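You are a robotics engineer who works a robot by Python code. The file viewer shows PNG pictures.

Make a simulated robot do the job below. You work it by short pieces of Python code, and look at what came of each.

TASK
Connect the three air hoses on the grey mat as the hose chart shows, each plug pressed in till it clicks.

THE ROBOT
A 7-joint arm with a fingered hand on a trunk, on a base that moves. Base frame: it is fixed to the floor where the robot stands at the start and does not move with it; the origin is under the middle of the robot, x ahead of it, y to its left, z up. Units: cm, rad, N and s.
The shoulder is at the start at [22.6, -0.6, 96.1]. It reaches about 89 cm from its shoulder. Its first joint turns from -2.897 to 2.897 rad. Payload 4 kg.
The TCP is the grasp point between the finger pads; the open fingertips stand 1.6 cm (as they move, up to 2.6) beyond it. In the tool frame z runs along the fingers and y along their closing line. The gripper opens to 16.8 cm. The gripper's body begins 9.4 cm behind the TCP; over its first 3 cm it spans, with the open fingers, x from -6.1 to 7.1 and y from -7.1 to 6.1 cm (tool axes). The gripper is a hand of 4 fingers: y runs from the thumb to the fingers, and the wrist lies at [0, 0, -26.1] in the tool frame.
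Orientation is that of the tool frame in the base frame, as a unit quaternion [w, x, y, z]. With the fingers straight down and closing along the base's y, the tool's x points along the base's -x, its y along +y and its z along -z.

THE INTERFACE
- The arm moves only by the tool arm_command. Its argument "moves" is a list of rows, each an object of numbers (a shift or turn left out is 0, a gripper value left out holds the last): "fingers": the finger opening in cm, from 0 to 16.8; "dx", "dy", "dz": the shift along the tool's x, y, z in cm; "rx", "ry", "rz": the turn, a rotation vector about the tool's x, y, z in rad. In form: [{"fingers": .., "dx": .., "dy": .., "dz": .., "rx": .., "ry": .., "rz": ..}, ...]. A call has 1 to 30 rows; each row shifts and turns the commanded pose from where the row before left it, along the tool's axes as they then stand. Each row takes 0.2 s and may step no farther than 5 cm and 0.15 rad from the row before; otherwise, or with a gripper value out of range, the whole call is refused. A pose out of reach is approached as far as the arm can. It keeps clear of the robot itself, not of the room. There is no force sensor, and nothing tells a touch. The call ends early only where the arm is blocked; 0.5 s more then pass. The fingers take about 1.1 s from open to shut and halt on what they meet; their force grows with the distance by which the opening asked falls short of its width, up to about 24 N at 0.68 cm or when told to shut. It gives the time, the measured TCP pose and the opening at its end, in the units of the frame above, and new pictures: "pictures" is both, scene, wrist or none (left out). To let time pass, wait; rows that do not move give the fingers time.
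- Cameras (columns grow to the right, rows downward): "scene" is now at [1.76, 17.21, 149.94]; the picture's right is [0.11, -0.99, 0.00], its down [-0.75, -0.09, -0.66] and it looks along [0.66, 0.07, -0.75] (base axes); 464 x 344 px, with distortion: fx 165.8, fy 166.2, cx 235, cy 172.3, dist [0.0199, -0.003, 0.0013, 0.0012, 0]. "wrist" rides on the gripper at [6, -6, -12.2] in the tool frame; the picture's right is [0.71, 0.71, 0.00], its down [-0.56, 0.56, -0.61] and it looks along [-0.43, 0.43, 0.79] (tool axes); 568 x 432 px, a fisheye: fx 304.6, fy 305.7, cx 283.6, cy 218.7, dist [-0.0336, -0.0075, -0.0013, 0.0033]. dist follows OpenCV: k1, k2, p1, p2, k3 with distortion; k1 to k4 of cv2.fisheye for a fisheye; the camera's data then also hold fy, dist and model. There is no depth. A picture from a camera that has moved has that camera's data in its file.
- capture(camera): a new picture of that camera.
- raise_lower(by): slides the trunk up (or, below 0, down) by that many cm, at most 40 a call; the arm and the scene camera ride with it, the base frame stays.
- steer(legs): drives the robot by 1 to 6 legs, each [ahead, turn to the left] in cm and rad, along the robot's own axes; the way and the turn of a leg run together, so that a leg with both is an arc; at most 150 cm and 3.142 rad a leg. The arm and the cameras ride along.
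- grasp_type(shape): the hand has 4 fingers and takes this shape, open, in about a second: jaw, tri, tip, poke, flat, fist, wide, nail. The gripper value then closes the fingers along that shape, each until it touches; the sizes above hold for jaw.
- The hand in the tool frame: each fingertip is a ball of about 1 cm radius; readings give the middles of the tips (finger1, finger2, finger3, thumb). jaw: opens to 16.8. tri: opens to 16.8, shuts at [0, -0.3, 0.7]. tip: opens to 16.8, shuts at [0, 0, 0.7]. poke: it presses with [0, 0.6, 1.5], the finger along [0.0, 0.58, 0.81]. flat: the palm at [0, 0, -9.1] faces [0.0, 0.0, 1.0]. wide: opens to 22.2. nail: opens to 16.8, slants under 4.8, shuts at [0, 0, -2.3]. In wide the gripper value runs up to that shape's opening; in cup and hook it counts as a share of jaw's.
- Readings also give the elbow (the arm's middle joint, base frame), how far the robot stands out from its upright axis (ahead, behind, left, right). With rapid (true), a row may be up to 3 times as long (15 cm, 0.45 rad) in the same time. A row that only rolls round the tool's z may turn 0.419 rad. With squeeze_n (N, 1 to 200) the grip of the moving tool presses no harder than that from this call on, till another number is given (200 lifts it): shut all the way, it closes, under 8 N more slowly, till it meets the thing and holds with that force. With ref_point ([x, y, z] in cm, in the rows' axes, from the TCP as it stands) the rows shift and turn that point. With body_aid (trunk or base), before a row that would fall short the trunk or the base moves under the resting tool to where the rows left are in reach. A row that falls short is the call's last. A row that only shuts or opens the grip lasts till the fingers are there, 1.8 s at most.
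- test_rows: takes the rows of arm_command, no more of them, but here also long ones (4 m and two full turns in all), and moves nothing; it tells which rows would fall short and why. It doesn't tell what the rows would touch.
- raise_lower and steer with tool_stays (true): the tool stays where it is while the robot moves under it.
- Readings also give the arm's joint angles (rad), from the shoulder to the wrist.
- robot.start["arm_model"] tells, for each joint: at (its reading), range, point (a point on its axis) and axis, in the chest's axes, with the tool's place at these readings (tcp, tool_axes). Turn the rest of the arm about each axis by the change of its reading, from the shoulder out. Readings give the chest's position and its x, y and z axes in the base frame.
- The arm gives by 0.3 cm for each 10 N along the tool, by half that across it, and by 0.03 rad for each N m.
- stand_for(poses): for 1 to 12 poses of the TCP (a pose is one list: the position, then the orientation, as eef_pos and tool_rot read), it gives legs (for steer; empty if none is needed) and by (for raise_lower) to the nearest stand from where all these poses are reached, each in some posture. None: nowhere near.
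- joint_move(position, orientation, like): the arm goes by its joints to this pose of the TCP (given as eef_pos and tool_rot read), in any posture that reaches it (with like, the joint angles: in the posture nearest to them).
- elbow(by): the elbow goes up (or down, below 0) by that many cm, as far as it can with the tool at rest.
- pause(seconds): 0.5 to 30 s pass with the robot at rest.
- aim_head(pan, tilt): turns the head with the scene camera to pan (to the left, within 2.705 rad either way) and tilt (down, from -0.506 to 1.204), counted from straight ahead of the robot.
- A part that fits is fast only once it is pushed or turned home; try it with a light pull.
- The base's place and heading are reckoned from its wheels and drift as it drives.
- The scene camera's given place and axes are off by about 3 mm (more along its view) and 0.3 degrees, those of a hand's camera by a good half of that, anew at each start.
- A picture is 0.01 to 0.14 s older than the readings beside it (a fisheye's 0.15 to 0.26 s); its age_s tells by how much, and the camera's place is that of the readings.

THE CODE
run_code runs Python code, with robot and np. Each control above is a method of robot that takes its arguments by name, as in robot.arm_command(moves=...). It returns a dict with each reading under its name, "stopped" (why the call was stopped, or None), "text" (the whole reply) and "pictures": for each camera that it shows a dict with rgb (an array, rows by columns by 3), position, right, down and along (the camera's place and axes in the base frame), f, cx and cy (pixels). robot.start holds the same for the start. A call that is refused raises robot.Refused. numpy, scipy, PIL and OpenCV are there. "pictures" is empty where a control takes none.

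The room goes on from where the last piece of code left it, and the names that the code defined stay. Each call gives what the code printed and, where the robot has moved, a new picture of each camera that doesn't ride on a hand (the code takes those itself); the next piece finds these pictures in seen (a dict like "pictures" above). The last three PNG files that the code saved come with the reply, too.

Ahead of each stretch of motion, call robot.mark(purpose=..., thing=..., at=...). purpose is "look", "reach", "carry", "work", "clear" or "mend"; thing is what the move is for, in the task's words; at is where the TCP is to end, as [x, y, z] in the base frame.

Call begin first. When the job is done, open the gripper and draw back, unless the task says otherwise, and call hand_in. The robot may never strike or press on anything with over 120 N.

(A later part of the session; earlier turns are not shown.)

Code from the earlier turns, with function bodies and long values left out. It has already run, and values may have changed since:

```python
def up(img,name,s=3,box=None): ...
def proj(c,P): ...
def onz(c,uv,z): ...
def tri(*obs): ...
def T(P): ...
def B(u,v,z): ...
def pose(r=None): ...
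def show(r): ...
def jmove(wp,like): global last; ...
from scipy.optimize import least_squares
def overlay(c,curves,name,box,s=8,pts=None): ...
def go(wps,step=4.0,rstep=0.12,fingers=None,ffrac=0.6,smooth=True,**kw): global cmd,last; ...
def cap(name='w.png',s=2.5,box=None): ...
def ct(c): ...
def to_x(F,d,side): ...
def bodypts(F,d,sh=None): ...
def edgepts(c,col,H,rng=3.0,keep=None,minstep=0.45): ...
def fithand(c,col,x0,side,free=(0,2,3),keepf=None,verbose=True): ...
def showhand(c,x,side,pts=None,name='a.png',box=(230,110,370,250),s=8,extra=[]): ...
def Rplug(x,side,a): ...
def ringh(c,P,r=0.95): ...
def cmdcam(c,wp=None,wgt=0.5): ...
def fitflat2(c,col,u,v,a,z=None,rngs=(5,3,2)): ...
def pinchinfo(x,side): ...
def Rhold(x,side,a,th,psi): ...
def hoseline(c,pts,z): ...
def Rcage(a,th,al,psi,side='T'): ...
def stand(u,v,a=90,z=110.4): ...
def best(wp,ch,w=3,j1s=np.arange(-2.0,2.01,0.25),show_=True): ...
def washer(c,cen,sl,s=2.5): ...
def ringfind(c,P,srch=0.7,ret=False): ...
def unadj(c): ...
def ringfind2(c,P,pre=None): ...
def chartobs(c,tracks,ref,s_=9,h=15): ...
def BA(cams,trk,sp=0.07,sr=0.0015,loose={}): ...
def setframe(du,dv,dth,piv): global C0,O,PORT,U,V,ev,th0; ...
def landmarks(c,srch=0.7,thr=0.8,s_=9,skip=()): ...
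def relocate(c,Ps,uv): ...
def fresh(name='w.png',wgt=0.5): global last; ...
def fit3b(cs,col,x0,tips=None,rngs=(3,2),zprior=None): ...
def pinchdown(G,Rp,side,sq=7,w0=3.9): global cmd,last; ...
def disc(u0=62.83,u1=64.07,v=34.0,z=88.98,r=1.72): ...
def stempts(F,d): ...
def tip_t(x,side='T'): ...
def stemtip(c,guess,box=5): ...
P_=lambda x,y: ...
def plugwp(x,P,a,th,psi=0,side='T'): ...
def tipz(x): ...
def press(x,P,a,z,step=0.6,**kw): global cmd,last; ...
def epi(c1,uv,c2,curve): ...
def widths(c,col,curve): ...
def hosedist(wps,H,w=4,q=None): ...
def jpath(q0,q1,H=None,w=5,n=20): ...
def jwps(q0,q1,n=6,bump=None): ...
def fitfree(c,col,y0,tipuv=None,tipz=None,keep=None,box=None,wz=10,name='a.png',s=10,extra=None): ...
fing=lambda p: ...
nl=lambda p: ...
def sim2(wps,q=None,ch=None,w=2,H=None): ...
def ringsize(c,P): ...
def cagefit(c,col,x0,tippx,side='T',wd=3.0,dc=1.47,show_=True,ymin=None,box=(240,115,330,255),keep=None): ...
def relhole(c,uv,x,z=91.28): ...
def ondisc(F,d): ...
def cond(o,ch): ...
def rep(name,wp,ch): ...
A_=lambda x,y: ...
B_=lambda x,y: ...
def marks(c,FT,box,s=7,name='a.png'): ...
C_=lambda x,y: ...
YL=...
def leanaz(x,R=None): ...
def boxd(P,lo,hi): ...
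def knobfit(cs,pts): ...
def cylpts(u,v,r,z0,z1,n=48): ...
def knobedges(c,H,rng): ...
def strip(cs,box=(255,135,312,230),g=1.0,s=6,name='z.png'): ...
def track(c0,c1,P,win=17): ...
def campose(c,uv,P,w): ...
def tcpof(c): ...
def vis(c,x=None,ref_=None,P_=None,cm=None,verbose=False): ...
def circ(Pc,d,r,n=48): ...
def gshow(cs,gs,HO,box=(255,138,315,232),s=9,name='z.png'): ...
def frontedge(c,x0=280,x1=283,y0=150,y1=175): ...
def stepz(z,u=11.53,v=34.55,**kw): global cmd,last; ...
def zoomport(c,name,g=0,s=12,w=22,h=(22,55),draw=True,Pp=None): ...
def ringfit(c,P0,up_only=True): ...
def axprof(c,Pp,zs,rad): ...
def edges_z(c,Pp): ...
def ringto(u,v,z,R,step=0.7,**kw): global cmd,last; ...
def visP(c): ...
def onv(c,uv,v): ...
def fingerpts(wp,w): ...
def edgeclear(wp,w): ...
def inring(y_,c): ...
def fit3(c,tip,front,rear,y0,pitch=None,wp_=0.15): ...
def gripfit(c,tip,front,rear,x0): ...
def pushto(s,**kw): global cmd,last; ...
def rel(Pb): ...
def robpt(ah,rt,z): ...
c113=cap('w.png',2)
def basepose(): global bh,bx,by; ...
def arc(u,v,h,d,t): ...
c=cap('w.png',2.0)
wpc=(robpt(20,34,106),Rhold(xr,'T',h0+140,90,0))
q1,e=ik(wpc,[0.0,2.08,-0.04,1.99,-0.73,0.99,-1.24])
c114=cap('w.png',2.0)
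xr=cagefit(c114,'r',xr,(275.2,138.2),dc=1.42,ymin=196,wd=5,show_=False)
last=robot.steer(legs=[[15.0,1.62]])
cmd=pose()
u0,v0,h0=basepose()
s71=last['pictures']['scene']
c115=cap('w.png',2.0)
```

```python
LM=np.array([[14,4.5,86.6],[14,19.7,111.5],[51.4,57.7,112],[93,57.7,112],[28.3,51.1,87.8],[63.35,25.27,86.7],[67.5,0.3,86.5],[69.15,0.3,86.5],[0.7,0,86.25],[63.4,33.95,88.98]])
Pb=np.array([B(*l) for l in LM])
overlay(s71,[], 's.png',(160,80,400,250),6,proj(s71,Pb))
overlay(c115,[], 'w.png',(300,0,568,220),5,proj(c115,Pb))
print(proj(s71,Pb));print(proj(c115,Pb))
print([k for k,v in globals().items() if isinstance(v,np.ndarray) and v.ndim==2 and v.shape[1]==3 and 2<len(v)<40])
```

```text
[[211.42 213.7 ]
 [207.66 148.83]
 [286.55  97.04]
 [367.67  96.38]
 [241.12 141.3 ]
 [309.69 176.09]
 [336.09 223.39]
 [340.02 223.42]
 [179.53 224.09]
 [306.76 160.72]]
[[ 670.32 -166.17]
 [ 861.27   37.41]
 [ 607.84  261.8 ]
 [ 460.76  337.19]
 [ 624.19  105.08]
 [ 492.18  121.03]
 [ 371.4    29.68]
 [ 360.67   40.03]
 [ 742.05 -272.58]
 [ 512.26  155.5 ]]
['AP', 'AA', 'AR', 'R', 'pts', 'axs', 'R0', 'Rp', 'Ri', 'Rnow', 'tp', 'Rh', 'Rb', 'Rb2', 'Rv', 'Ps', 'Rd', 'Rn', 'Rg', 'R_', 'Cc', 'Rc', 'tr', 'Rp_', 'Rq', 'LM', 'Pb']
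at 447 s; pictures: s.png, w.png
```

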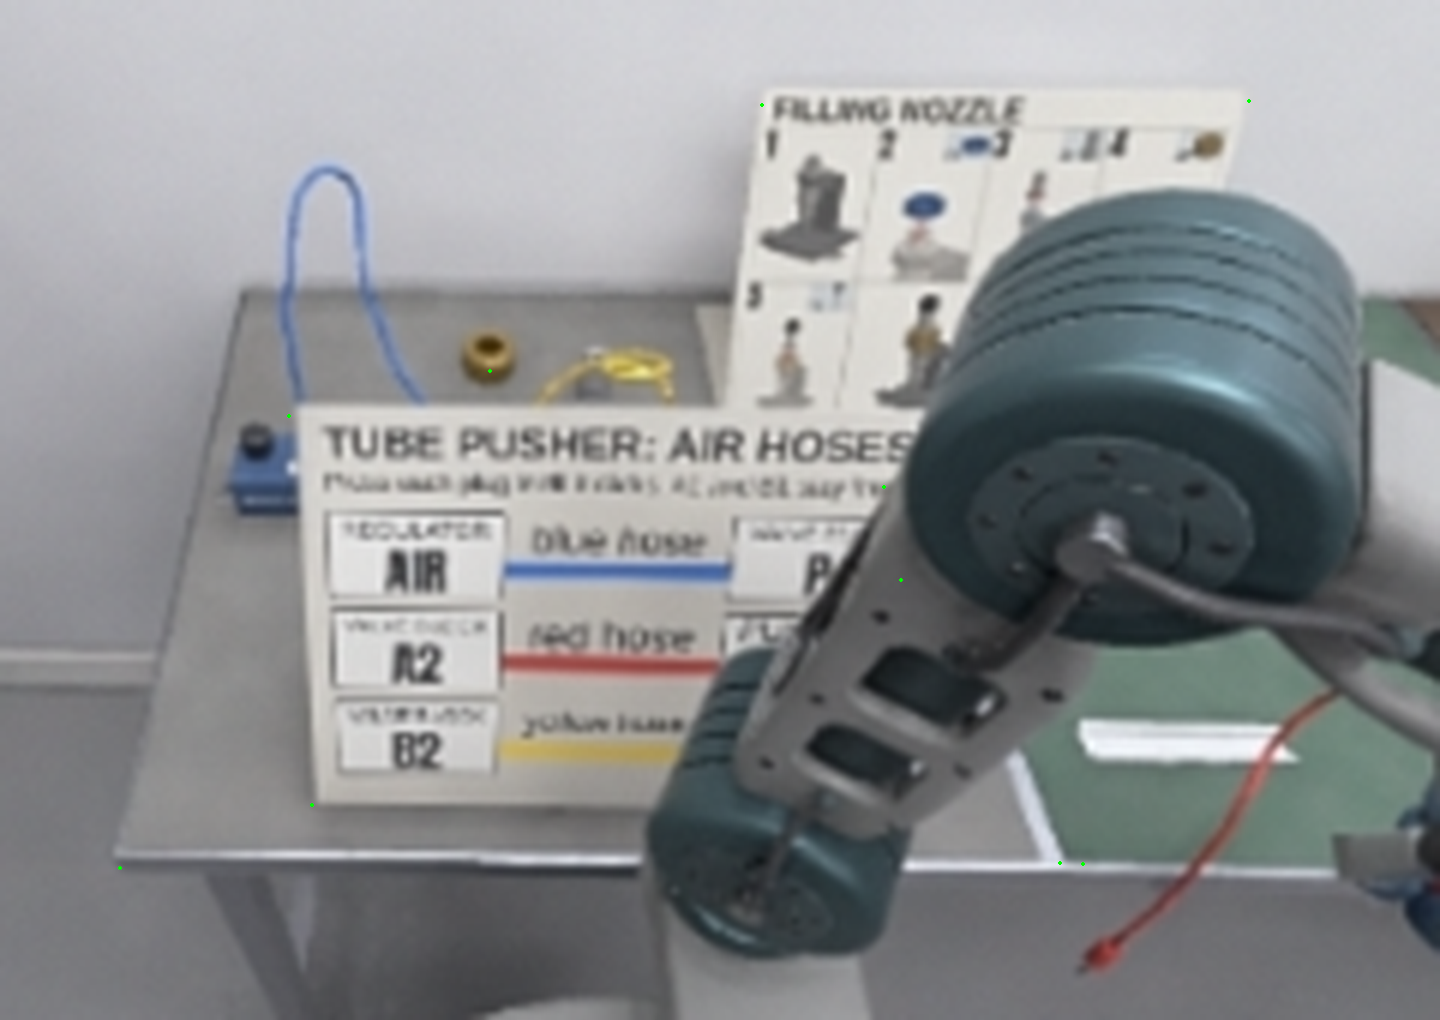

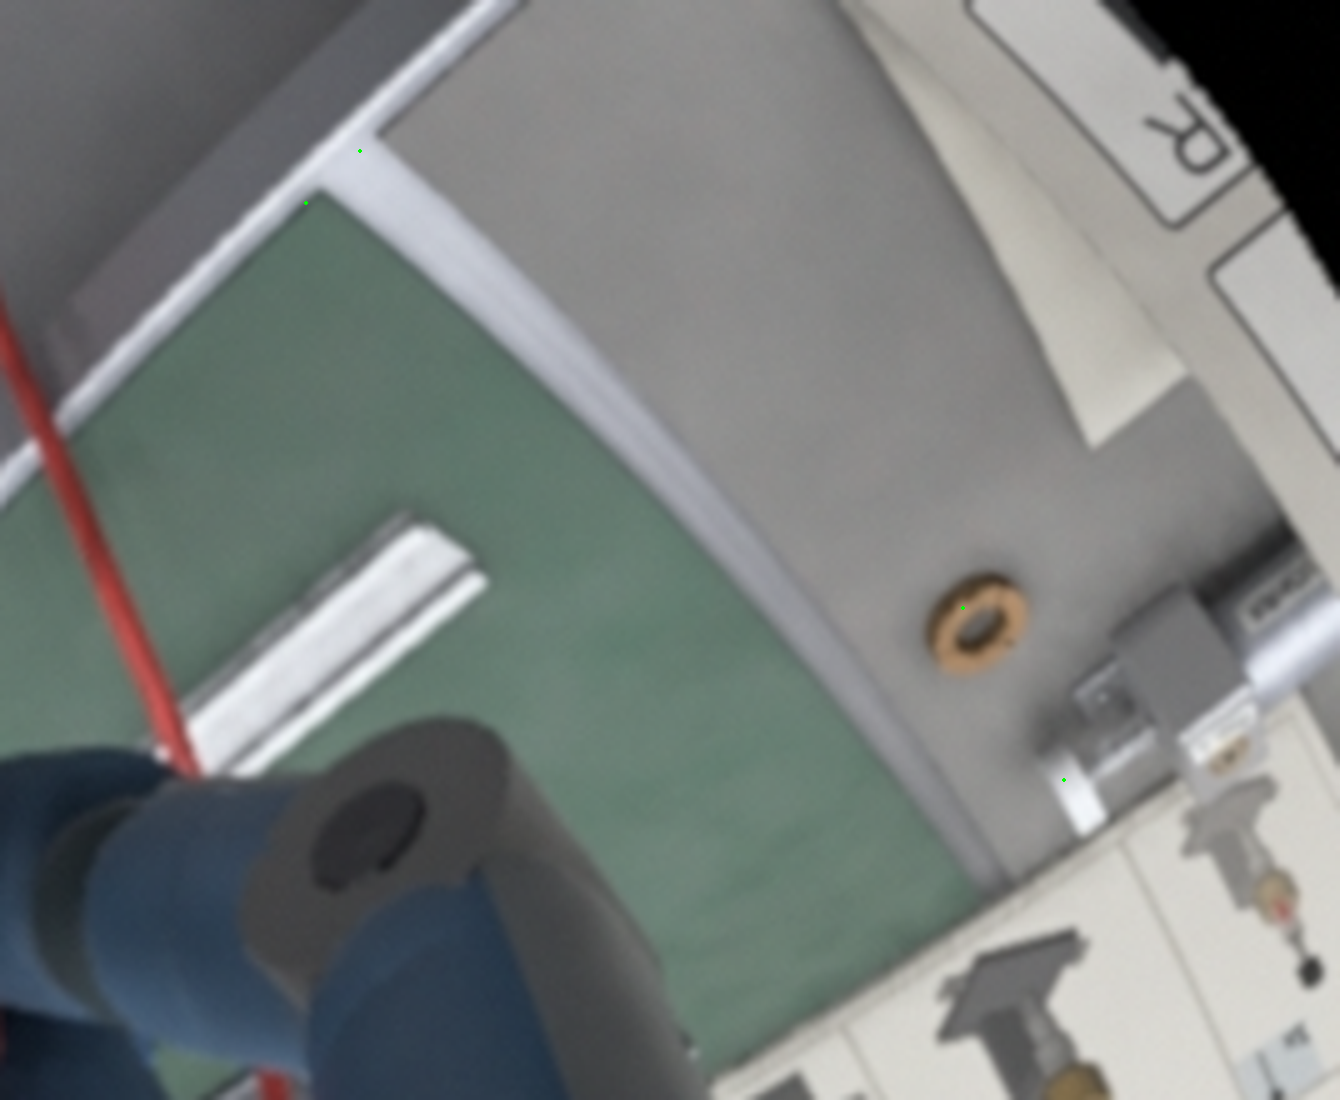

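```python
def relocate2(obs):
    Ps=np.array([o[1] for o in obs],float);piv=Ps.mean(0)
    def res(x):
        cs,sn=np.cos(x[2]),np.sin(x[2]);D=Ps-piv;Q=np.c_[piv[0]+x[0]+cs*D[:,0]-sn*D[:,1],piv[1]+x[1]+sn*D[:,0]+cs*D[:,1],Ps[:,2]]
        return np.concatenate([(proj(o[0],B(*q))-np.array(o[2]))*o[3] for o,q in zip(obs,Q)])
    s_=least_squares(res,np.zeros(3),loss='soft_l1');print('shift',s_.x[:2],'turn %.4f'%s_.x[2],np.round(s_.fun,1));return s_.x,piv
obs=[(c115,(63.35,25.27,87.0),(495.1,124.1),1),(c115,(57.28,34.4,91.28),(545.1,150.5),1),(c115,(67.5,0.5,86.5),(374.7,26.7),.4),(c115,(69.15,0.5,86.5),(363.5,38),.4),
(s71,(14,19.7,111.5),(209.2,147),.7),(s71,(51.4,57.7,112),(287.2,94.2),.5),(s71,(93,57.7,112),(367.5,94.8),.5),(s71,(28.3,51.1,88.2),(241,138),1),(s71,(14,4.5,86.6),(212.6,213.5),.7),(s71,(0.7,0,86.25),(178.8,222.5),.5)]
x_,piv=relocate2(obs)
```

```text
shift [-0.08  0.48] turn -0.0092 [-1.  -1.  -0.7 -0.9  0.7  1.5  0.9  1.  -1.2  0.3 -0.2  1.2  0.3  0.8  0.4  2.1 -1.1 -1.   0.2 -0.2]
at 447 s; pictures: none, as the robot has not moved
```

```python
setframe(*x_,piv);u0,v0,h0=basepose();print(T(cmd[0]),leanaz(xr))
W=lambda u,v,z,a,th=90:(B(u,v,z),Rhold(xr,'T',a,th,0))
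def Wl(u,v,z,a): return (B(u,v,z),Rhold(xr,'T',a,90,0))
print(leanaz(xr,Rhold(xr,'T',200,90,0)))
for route in ([Wl(66,-3,108,228),Wl(66,12,109,215),Wl(67,26,109,200),Wl(65,34,105,185),plugwp(xr,B(57.28,34.4,94),175,90)],
              [Wl(66,-3,107,228),Wl(67,12,107,220),Wl(68,26,107,210),Wl(67,34,104,190),plugwp(xr,B(57.28,34.4,94),175,90)]):
    q=sim2(route,H=[YL]);print()
```

```text
base [ 41.45 -28.84] 90.5701022036449
[ 74.79  -8.2  106.01] -125.57251672560126
-159.9999999493298
[ 66.  -3. 108.] q [-0.18  2.04 -0.32  2.15 -0.62  1.1  -0.99] err 0.01 marg 0.29 sv 7.5 dq 0.05 [(9.4, 'table', 'link1'), (10.9, 'chart1', 'link1'), (21.6, 'hose', 'J3')]
[ 66.  12. 109.] q [-0.36  1.4  -0.14  1.93 -0.04  1.05 -0.48] err 0.00 marg 0.36 sv 7.5 dq 0.09 [(4.4, 'chart1', 'prox'), (9.6, 'table', 'link1'), (18.0, 'hose', 'prox')]
[ 67.  26. 109.] q [-0.34  0.94  0.29  1.43  0.43  1.15 -0.23] err 0.00 marg 0.66 sv 5.9 dq 0.08 [(1.5, 'chart1', 'prox'), (9.9, 'table', 'link1'), (13.1, 'hose', 'cam')]
[ 65.  34. 105.] q [-0.23  0.58  0.61  1.1   0.81  1.2  -0.1 ] err 0.01 marg 0.66 sv 3.2 dq 0.09 [(3.1, 'chart1', 'prox'), (9.6, 'table', 'link1'), (11.7, 'hose', 'cam')]
[57.1 34.4 99. ] q [-0.49  0.76  0.68  1.19  0.71  1.12  0.29] err 0.01 marg 0.67 sv 3.5 dq 0.08 [(5.1, 'hose', 'prox'), (6.6, 'pusher', 'dist'), (8.5, 'chart1', 'palm')]

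[ 66.  -3. 107.] q [-0.19  2.03 -0.32  2.18 -0.57  1.07 -1.02] err 0.01 marg 0.29 sv 8.1 dq 0.05 [(9.4, 'table', 'link1'), (10.9, 'chart1', 'link1'), (21.6, 'hose', 'J3')]
[ 67.  12. 107.] q [-0.34  1.43 -0.1   1.97 -0.11  0.98 -0.56] err 0.00 marg 0.37 sv 8.1 dq 0.09 [(4.2, 'chart1', 'prox'), (9.6, 'table', 'link1'), (18.5, 'hose', 'prox')]
[ 68.  26. 107.] q [-0.33  1.01  0.27  1.52  0.22  1.06 -0.28] err 0.00 marg 0.62 sv 8.0 dq 0.07 [(2.0, 'chart1', 'prox'), (9.9, 'table', 'link1'), (12.8, 'hose', 'cam')]
[ 67.  34. 104.] q [-0.24  0.67  0.6   1.15  0.64  1.16 -0.08] err 0.02 marg 0.80 sv 4.3 dq 0.08 [(3.3, 'chart1', 'cam'), (9.7, 'table', 'link1'), (11.4, 'hose', 'cam')]
[57.1 34.4 99. ] q [-0.47  0.72  0.67  1.22  0.7   1.11  0.31] err 0.01 marg 0.77 sv 4.4 dq 0.07 [(5.1, 'hose', 'prox'), (6.6, 'pusher', 'dist'), (8.5, 'chart1', 'palm')]
at 447 s; pictures: none, as the robot has not moved
```

```python
robot.mark(purpose='carry',thing='red hose plug',at=[float(x) for x in B(57.1,34.4,99)])
go([Wl(65.5,-4,107,228),Wl(67.5,13,107,220)],step=3.0)
c116=cap('w.png',2.0);s72=robot.capture(camera='scene')['pictures']['scene'];up(s72['rgb'],'s.png',5,(230,100,464,290))
```

```text
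t 449.6 stopped None tcp [ 60.82  18.7  107.  ] T [ 67.56  13.21 107.  ] w 1.11 q [-0.314, 1.374, -0.07, 1.937, -0.098, 0.988, -0.543] elbowT [ 37.58  -6.21 137.06] trunk [-58.9, 0.1]
  errT [0.06 0.21 0.  ] [ 2. -1.  6.] tips [[1.39, -0.04, 0.56], [0.0, 1.52, 0.7], [-1.32, 0.02, 0.7], [0.04, -1.31, 0.58]]
at 450 s; pictures: scene, w.png, s.png
```

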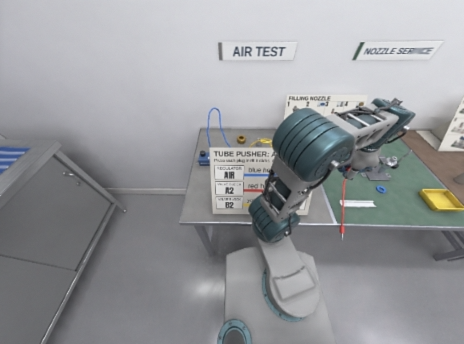

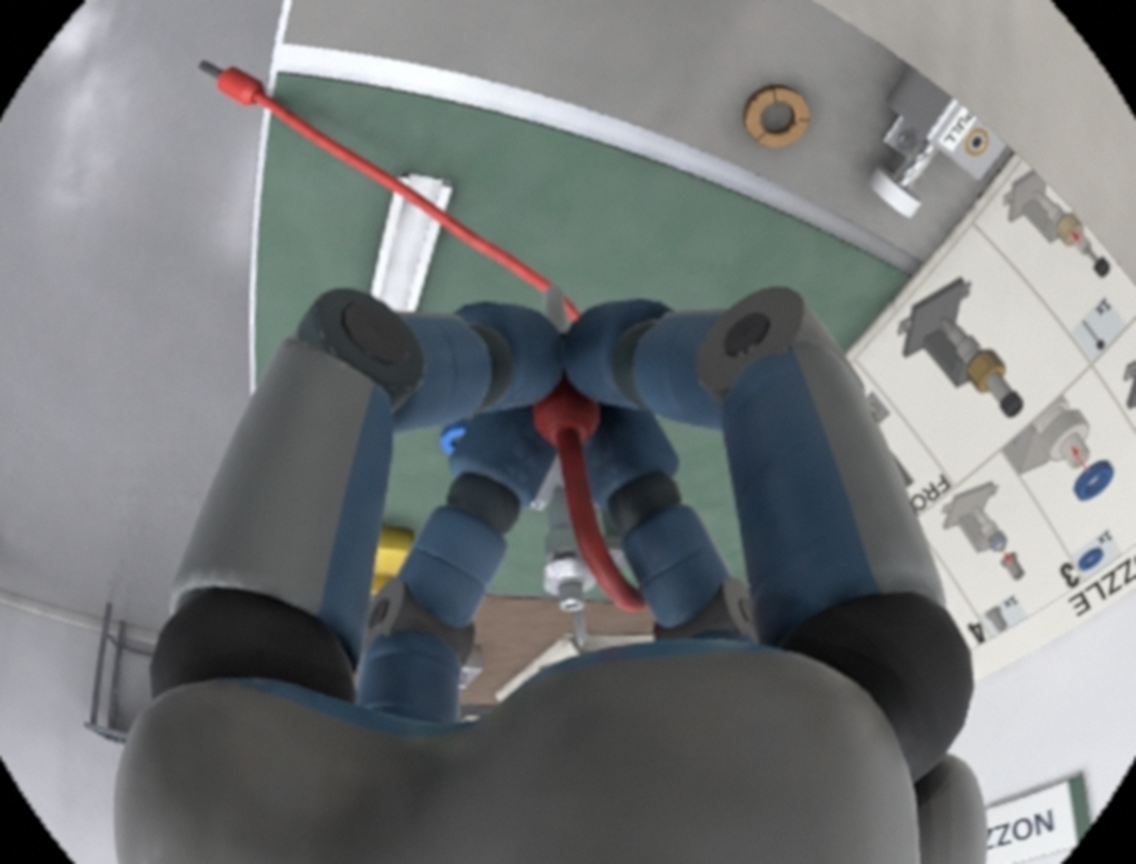

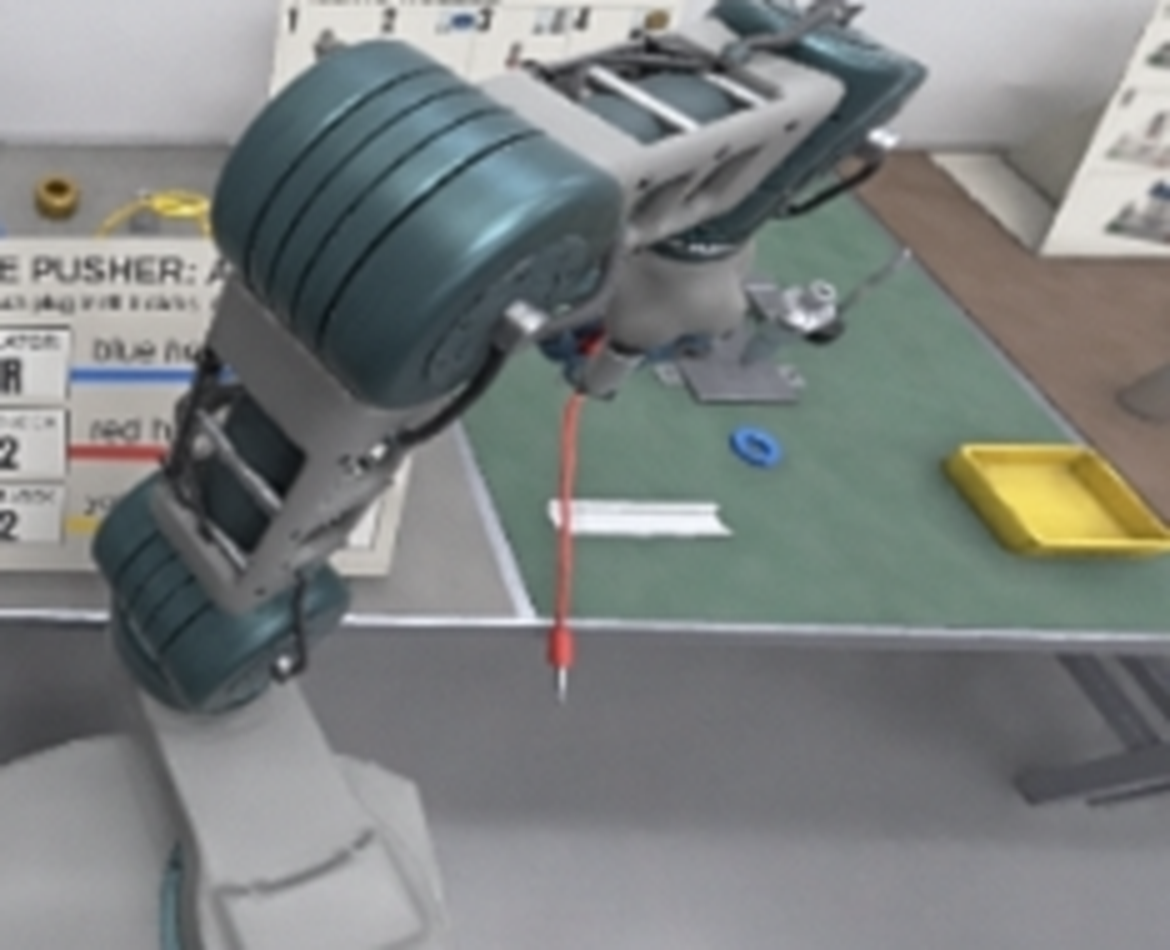

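```python
f=lambda x,y:(230+x/5-.5,100+y/5-.5)
g=lambda x,y:(x/2-.5,y/2-.5)
for a,b in (((562,700),(201,65)),((562,666),(222,77)),((562,628),(260,96))):
    P_=tri((s72,f(*a)),(c116,g(*b)));print(P_ if isinstance(P_,tuple) else T(P_))
for px in ((400,175),(452,183),(410,310),(375,290)):
    print('rail',T(onz(c116,g(*px),87.0)))
def hosetri(cA,ptsA,cB,polyB):
    polyB=np.array(polyB,float);polyB=np.concatenate([np.linspace(a,b,15) for a,b in zip(polyB[:-1],polyB[1:])]);out=[]
    for uv in ptsA:
        zs=np.arange(80,125,0.1);Pz=np.array([onz(cA,uv,z) for z in zs]);pr=proj(cB,Pz);d=np.linalg.norm(pr[:,None]-polyB[None],axis=2).min(1);i=np.nanargmin(d);out.append(np.r_[T(Pz[i]),d[i]])
    return np.array(out)
print(hosetri(s72,[f(564,600),f(566,550),f(567,500),f(569,450),f(574,400)],c116,[g(260,96),g(330,147),g(400,187),g(470,238),g(545,285),g(580,320)]))
print(ringfind(c116,B(57.28,34.4,91.28),1.0), T(onz(c116,g(777,117),87.0)))
```

```text
(array([44.76,  8.66, 83.08]), [array([0.7, 0.1]), array([ 1. , -1.8])])
(array([46.72,  9.63, 84.96]), [array([0.7, 0.1]), array([ 1. , -1.9])])
(array([49.48, 10.35, 86.12]), [array([0.6, 0. ]), array([ 0.9, -1.6])])
rail [73.71  8.11 87.  ]
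rail [73.53 10.99 87.  ]
rail [83.22 10.74 87.  ]
rail [82.1   8.24 87.  ]
[[69.01  0.42 89.7   0.8 ]
 [68.44  3.12 93.3   0.25]
 [68.24  6.07 96.2   0.04]
 [69.44 10.12 97.3   0.15]
 [72.6  15.87 96.4   0.16]]
(array([487.77,  70.58]), 0.9792848825454712, array([-0.14,  0.86])) [63.34 26.07 87.  ]
at 450 s; pictures: none, as the robot has not moved
```

```python
import linecache
ks=[k for k in linecache.cache if k.startswith('<')]
print(len(ks),ks[:3],ks[-3:],pinchdown.__code__.co_filename)
import re
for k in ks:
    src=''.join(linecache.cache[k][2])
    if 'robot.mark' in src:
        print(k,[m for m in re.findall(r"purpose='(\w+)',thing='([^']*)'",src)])
```

```text
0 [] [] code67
at 450 s; pictures: none, as the robot has not moved
```

```python
ks=[k for k in linecache.cache if re.fullmatch(r'code\d+',k)]
print(len(ks))
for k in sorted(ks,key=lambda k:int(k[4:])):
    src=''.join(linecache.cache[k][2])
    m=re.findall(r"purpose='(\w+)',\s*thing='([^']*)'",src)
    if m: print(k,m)
```

```text
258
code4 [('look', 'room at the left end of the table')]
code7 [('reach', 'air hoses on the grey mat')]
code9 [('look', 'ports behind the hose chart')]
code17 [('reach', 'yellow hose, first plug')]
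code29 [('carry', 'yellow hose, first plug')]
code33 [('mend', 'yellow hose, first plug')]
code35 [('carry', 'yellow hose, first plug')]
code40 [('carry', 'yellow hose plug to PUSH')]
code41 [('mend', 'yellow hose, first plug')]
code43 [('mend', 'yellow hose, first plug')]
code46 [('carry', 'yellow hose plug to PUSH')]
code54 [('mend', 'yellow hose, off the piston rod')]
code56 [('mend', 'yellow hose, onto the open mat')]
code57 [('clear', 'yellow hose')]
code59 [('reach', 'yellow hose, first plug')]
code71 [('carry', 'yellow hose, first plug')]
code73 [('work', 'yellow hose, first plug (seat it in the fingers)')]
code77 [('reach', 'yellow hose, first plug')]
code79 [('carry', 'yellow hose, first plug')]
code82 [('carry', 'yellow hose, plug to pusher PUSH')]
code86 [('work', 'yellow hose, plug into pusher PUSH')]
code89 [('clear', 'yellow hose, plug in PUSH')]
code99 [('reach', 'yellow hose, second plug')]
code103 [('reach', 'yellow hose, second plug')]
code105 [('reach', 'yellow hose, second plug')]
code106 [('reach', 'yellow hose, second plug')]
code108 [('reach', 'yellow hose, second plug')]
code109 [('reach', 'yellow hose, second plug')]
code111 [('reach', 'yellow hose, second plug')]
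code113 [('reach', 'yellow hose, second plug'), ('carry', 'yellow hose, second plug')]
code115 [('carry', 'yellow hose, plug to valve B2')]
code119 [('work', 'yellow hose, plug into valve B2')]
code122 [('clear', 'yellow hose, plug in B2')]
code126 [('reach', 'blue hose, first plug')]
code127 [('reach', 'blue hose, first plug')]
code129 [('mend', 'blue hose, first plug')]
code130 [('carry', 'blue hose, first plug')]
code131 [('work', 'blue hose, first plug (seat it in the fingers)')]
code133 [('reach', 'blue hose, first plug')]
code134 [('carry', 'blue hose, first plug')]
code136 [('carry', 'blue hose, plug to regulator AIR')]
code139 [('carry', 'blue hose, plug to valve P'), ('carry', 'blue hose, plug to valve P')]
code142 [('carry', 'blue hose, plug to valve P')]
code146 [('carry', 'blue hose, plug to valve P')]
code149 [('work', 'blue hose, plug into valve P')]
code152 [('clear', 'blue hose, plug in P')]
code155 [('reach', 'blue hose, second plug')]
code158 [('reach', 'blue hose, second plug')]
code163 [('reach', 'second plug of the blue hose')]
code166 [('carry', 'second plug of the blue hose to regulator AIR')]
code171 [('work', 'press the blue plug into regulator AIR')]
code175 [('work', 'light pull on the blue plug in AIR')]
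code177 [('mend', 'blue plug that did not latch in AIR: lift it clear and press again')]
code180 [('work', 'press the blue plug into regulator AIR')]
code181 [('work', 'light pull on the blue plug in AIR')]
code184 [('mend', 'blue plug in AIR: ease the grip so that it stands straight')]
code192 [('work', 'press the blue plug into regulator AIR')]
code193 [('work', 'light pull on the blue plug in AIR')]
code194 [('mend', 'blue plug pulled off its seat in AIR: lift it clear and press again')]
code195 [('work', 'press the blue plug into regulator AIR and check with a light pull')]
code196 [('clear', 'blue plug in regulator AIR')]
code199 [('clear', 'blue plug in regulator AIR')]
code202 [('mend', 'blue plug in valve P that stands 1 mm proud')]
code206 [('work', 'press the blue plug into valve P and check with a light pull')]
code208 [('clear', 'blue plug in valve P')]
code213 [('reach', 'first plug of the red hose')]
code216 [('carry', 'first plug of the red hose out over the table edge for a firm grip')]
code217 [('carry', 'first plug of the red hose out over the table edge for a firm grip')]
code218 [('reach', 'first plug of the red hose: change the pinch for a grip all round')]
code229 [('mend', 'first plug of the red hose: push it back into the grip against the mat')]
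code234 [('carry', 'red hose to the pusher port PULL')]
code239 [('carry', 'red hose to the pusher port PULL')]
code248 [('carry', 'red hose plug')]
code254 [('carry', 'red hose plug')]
at 450 s; pictures: none, as the robot has not moved
```

```python
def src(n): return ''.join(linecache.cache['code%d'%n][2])
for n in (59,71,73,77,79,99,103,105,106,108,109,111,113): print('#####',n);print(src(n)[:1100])
```

```text
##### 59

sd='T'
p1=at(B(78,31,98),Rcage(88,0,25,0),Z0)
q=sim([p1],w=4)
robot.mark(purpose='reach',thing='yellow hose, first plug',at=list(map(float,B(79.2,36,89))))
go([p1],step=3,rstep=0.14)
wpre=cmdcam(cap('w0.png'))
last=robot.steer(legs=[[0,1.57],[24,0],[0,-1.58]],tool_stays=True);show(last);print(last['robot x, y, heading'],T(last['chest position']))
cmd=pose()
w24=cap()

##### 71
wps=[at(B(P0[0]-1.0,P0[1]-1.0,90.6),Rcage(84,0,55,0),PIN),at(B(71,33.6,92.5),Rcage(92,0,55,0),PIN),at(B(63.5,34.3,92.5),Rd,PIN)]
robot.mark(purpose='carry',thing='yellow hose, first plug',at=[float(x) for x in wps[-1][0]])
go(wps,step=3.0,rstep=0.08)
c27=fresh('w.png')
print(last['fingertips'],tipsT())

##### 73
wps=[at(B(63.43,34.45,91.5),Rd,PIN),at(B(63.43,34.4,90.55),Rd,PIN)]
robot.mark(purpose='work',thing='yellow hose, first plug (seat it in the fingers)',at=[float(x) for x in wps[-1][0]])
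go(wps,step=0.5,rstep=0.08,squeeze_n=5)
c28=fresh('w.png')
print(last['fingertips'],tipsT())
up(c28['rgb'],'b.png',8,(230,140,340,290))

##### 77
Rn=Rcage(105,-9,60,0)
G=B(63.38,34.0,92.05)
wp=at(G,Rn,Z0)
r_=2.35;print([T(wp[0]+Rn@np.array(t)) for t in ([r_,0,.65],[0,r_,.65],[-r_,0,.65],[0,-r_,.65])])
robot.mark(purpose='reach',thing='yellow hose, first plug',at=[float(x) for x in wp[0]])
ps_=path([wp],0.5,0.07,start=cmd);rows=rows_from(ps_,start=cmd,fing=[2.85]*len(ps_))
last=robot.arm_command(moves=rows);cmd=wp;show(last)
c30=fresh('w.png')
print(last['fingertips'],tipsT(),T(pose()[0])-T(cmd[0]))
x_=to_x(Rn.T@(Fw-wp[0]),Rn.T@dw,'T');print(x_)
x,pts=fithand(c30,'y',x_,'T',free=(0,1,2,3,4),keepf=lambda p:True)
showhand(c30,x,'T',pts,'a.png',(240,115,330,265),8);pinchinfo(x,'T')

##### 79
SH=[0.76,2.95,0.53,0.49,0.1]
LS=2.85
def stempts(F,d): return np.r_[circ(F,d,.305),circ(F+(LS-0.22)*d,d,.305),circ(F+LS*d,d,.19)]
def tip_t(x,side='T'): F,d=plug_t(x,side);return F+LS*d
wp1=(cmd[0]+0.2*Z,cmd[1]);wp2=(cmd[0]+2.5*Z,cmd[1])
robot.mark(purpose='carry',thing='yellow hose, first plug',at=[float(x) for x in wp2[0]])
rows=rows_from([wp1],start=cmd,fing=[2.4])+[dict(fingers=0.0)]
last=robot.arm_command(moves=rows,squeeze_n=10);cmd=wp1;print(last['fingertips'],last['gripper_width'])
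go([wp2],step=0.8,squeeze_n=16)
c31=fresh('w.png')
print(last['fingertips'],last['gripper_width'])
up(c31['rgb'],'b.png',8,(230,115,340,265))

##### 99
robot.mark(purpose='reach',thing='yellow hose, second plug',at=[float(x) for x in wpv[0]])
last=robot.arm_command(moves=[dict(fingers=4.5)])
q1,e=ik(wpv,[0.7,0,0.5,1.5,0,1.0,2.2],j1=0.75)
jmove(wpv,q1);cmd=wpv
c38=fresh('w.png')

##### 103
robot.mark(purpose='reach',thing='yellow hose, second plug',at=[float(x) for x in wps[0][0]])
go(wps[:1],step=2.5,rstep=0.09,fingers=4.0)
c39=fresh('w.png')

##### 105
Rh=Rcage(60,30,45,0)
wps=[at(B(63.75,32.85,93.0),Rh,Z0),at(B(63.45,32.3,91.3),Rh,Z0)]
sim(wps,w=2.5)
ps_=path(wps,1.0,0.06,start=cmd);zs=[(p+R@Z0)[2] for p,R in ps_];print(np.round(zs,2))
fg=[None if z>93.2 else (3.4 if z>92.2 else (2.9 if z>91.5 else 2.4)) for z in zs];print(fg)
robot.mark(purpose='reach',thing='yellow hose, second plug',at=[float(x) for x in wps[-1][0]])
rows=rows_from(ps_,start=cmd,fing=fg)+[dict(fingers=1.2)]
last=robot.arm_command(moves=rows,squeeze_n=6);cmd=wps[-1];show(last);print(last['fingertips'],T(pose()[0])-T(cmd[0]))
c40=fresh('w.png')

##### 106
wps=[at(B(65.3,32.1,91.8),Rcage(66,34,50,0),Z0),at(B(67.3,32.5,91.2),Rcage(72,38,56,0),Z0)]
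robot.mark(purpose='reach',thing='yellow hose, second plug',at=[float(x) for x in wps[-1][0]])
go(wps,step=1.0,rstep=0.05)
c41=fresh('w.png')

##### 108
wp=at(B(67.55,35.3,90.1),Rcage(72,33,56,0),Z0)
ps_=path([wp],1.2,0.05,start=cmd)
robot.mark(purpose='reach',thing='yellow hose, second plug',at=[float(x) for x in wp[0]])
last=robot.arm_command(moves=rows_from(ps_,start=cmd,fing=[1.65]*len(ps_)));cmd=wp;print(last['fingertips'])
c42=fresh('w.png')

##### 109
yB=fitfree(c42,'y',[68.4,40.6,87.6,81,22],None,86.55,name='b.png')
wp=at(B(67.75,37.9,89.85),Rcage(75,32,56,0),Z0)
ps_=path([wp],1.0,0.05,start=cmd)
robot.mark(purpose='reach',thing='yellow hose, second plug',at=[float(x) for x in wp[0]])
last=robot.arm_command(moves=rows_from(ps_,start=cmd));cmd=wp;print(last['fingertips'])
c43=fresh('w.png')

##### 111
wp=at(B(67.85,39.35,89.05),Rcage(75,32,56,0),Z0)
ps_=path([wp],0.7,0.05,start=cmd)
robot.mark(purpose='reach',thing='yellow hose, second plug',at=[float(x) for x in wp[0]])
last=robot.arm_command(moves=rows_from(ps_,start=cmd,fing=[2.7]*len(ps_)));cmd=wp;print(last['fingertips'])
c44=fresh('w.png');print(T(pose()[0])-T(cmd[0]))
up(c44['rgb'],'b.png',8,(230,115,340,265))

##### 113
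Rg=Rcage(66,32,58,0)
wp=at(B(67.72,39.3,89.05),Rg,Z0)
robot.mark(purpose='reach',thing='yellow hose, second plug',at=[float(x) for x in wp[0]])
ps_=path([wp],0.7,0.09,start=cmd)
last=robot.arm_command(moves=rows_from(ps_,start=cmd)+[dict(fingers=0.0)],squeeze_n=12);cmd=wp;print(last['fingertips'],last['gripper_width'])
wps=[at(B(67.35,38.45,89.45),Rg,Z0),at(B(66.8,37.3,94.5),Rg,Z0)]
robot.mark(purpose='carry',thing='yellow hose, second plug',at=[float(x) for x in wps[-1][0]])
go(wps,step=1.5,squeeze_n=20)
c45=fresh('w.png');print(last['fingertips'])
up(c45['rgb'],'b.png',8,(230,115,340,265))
at 450 s; pictures: none, as the robot has not moved
```

```python
setframe(-0.1,0.7,0,np.array([60,30,0]))
route=[Wl(68,26,107,213),Wl(66.5,34,104.5,194),plugwp(xr,B(57.28,34.4,94.3),178,90)]
q=sim2(route,H=[YL])
robot.mark(purpose='carry',thing='red hose plug to pusher PULL',at=[float(x) for x in route[-1][0]])
go(route,step=2.5,rstep=0.09)
c117=fresh('w.png');s73=robot.capture(camera='scene')['pictures']['scene'];up(s73['rgb'],'s.png',5,(230,100,464,290))
```

```text
[ 68.  26. 107.] q [-0.31  0.99  0.27  1.52  0.19  1.06 -0.3 ] err 0.00 marg 0.65 sv 8.1 dq 0.07 [(2.4, 'chart1', 'prox'), (10.2, 'table', 'link1'), (13.0, 'hose', 'cam')]
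[ 66.5  34.  104.5] q [-0.24  0.65  0.59  1.14  0.61  1.16 -0.12] err 0.02 marg 0.79 sv 4.3 dq 0.08 [(3.0, 'chart1', 'cam'), (10.0, 'table', 'link1'), (11.3, 'hose', 'cam')]
[57.1 34.4 99.3] q [-0.45  0.7   0.66  1.21  0.69  1.11  0.27] err 0.01 marg 0.78 sv 4.4 dq 0.07 [(5.1, 'hose', 'prox'), (6.9, 'pusher', 'dist'), (8.4, 'chart1', 'palm')]
t 454.0 stopped None tcp [76.51 37.25 99.32] T [57.27 34.48 99.32] w 1.1 q [-0.447, 0.695, 0.67, 1.203, 0.684, 1.11, 0.276] elbowT [ 38.63   9.98 128.83] trunk [-58.9, 0.1]
  errT [0.16 0.1  0.02] [ 3. -1.  0.] tips [[1.39, -0.04, 0.56], [0.0, 1.52, 0.7], [-1.32, 0.02, 0.7], [0.04, -1.31, 0.58]]
at 455 s; pictures: scene, w.png, s.png
```

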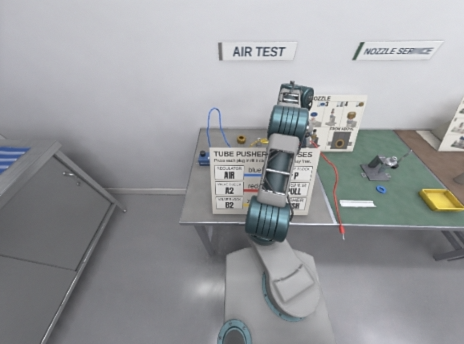

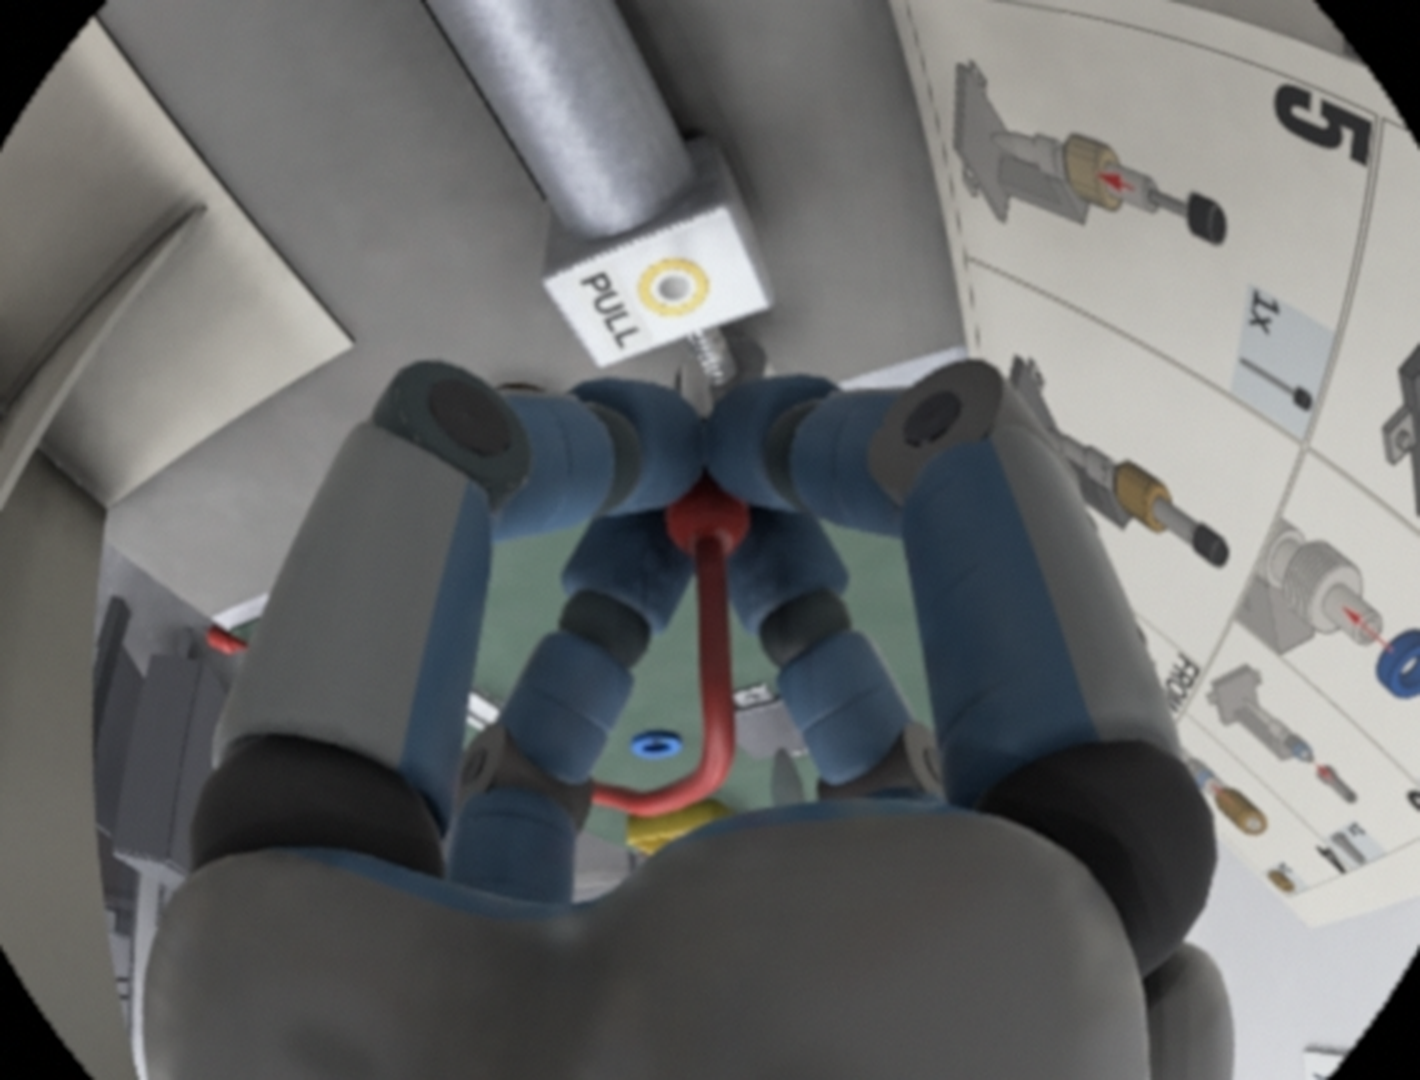

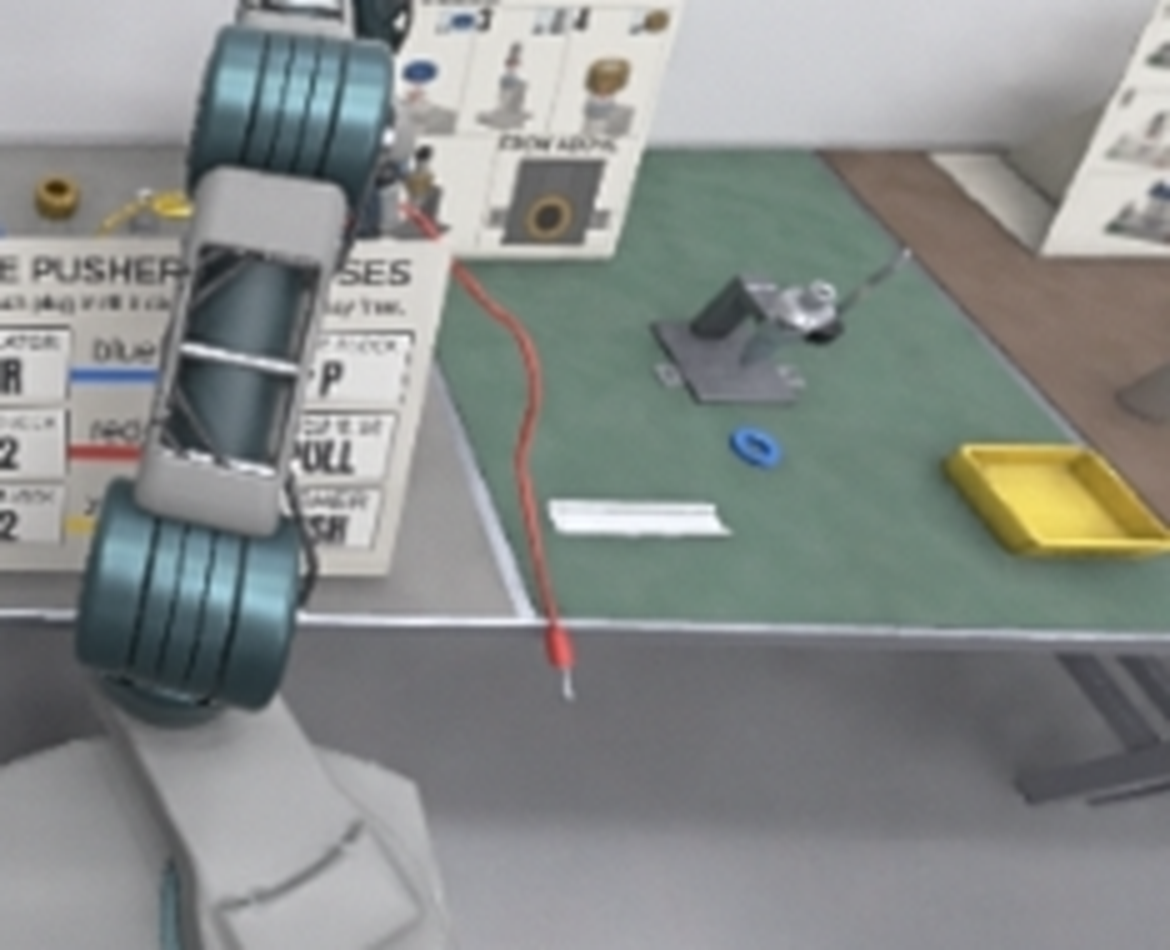

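```python
strip([c115,c116,c117],box=(250,128,315,235),s=7)
rf=ringfind(c117,B(57.28,34.4,91.28),1.0);print(rf)
print(relhole(c117,rf[0],xr))
```

```text
(array([269.15, 114.71]), 0.9795543551445007, array([ 0.08, -0.13]))
tip [57.35 34.45 94.25] hole [57.36 34.27 91.28] diff [ 0.01 -0.18 -2.97]
[ 0.01 -0.18 -2.97]
at 455 s; pictures: z.png
```

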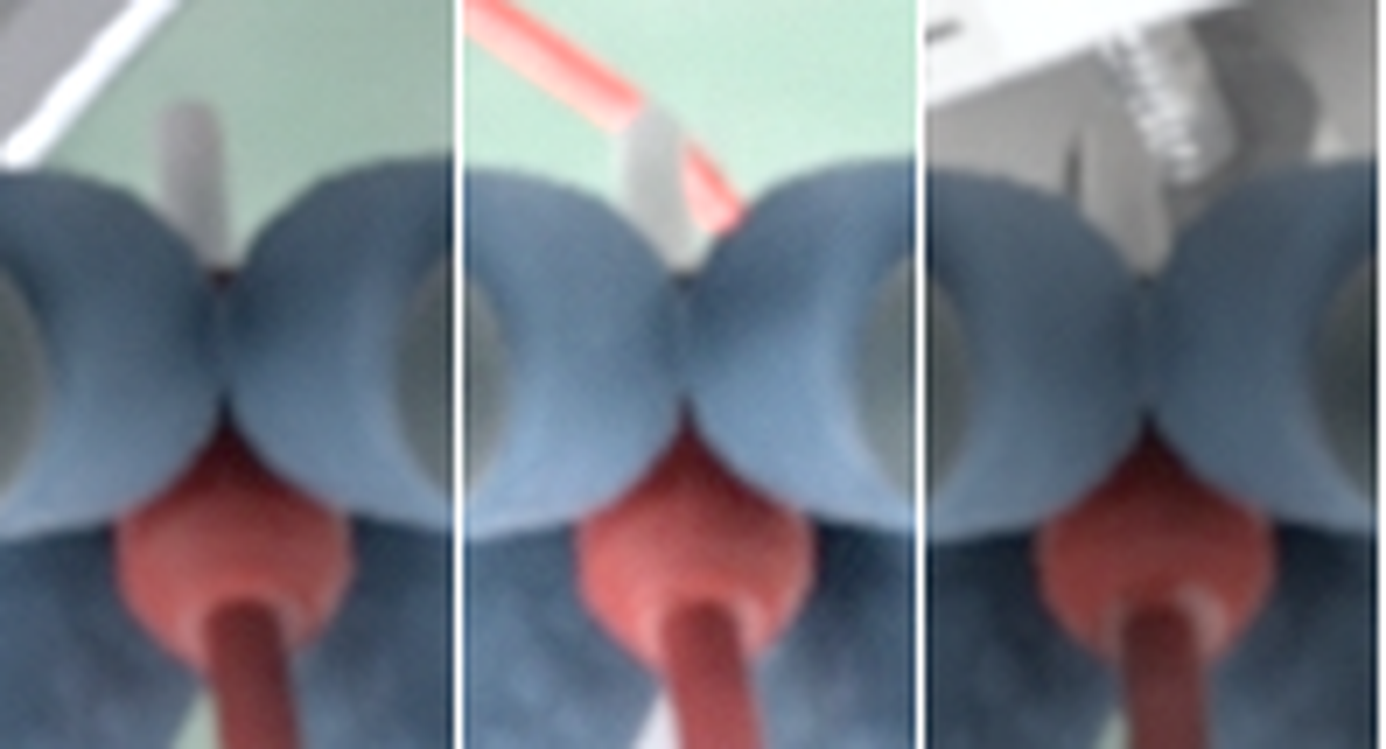

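```python
xr=cagefit(c117,'r',xr,(276.4,142.2),dc=1.42,ymin=196,wd=5)
print(leanaz(xr),relhole(c117,rf[0],xr))
setframe(0.0,-0.15,0,np.array([57.28,34.4,0]))
wp=plugwp(xr,B(57.2,34.35,92.3),178,90);sim2([wp])
go([wp],step=1.0,rstep=0.04)
c118=fresh('w.png');strip([c117,c118],box=(245,110,320,235),s=8)
```

```text
x [ 0.26 -0.11  2.21 77.32 -4.4  -0.76  1.42] dist [1.45 1.43 1.42 1.37] behind front [1.52 1.85 1.7  1.37] tip [ 0.39 -0.86  4.98] res 0.147184321997371
tip [57.72 34.39 94.21] hole [57.36 34.27 91.28] diff [-0.36 -0.12 -2.93]
177.9254905270326 [-0.36 -0.12 -2.93]
[57.  34.4 97.4] q [-0.48  0.79  0.68  1.23  0.53  1.11  0.37] err 0.00 marg 0.88 sv 6.0 dq 0.15 [(5.1, 'pusher', 'dist'), (8.2, 'chart2', 'prox'), (8.9, 'chart1', 'palm')]
t 455.4 stopped None tcp [76.2  37.53 97.38] T [56.89 34.46 97.38] w 1.09 q [-0.475, 0.773, 0.686, 1.225, 0.541, 1.112, 0.365] elbowT [ 39.5    9.65 128.71] trunk [-58.9, 0.1]
  errT [-0.08  0.08  0.02] [-5. -1. -0.] tips [[1.39, -0.04, 0.56], [0.0, 1.52, 0.7], [-1.48, 0.08, 0.7], [0.04, -1.31, 0.58]]
at 456 s; pictures: scene, a.png, w.png, z.png
```

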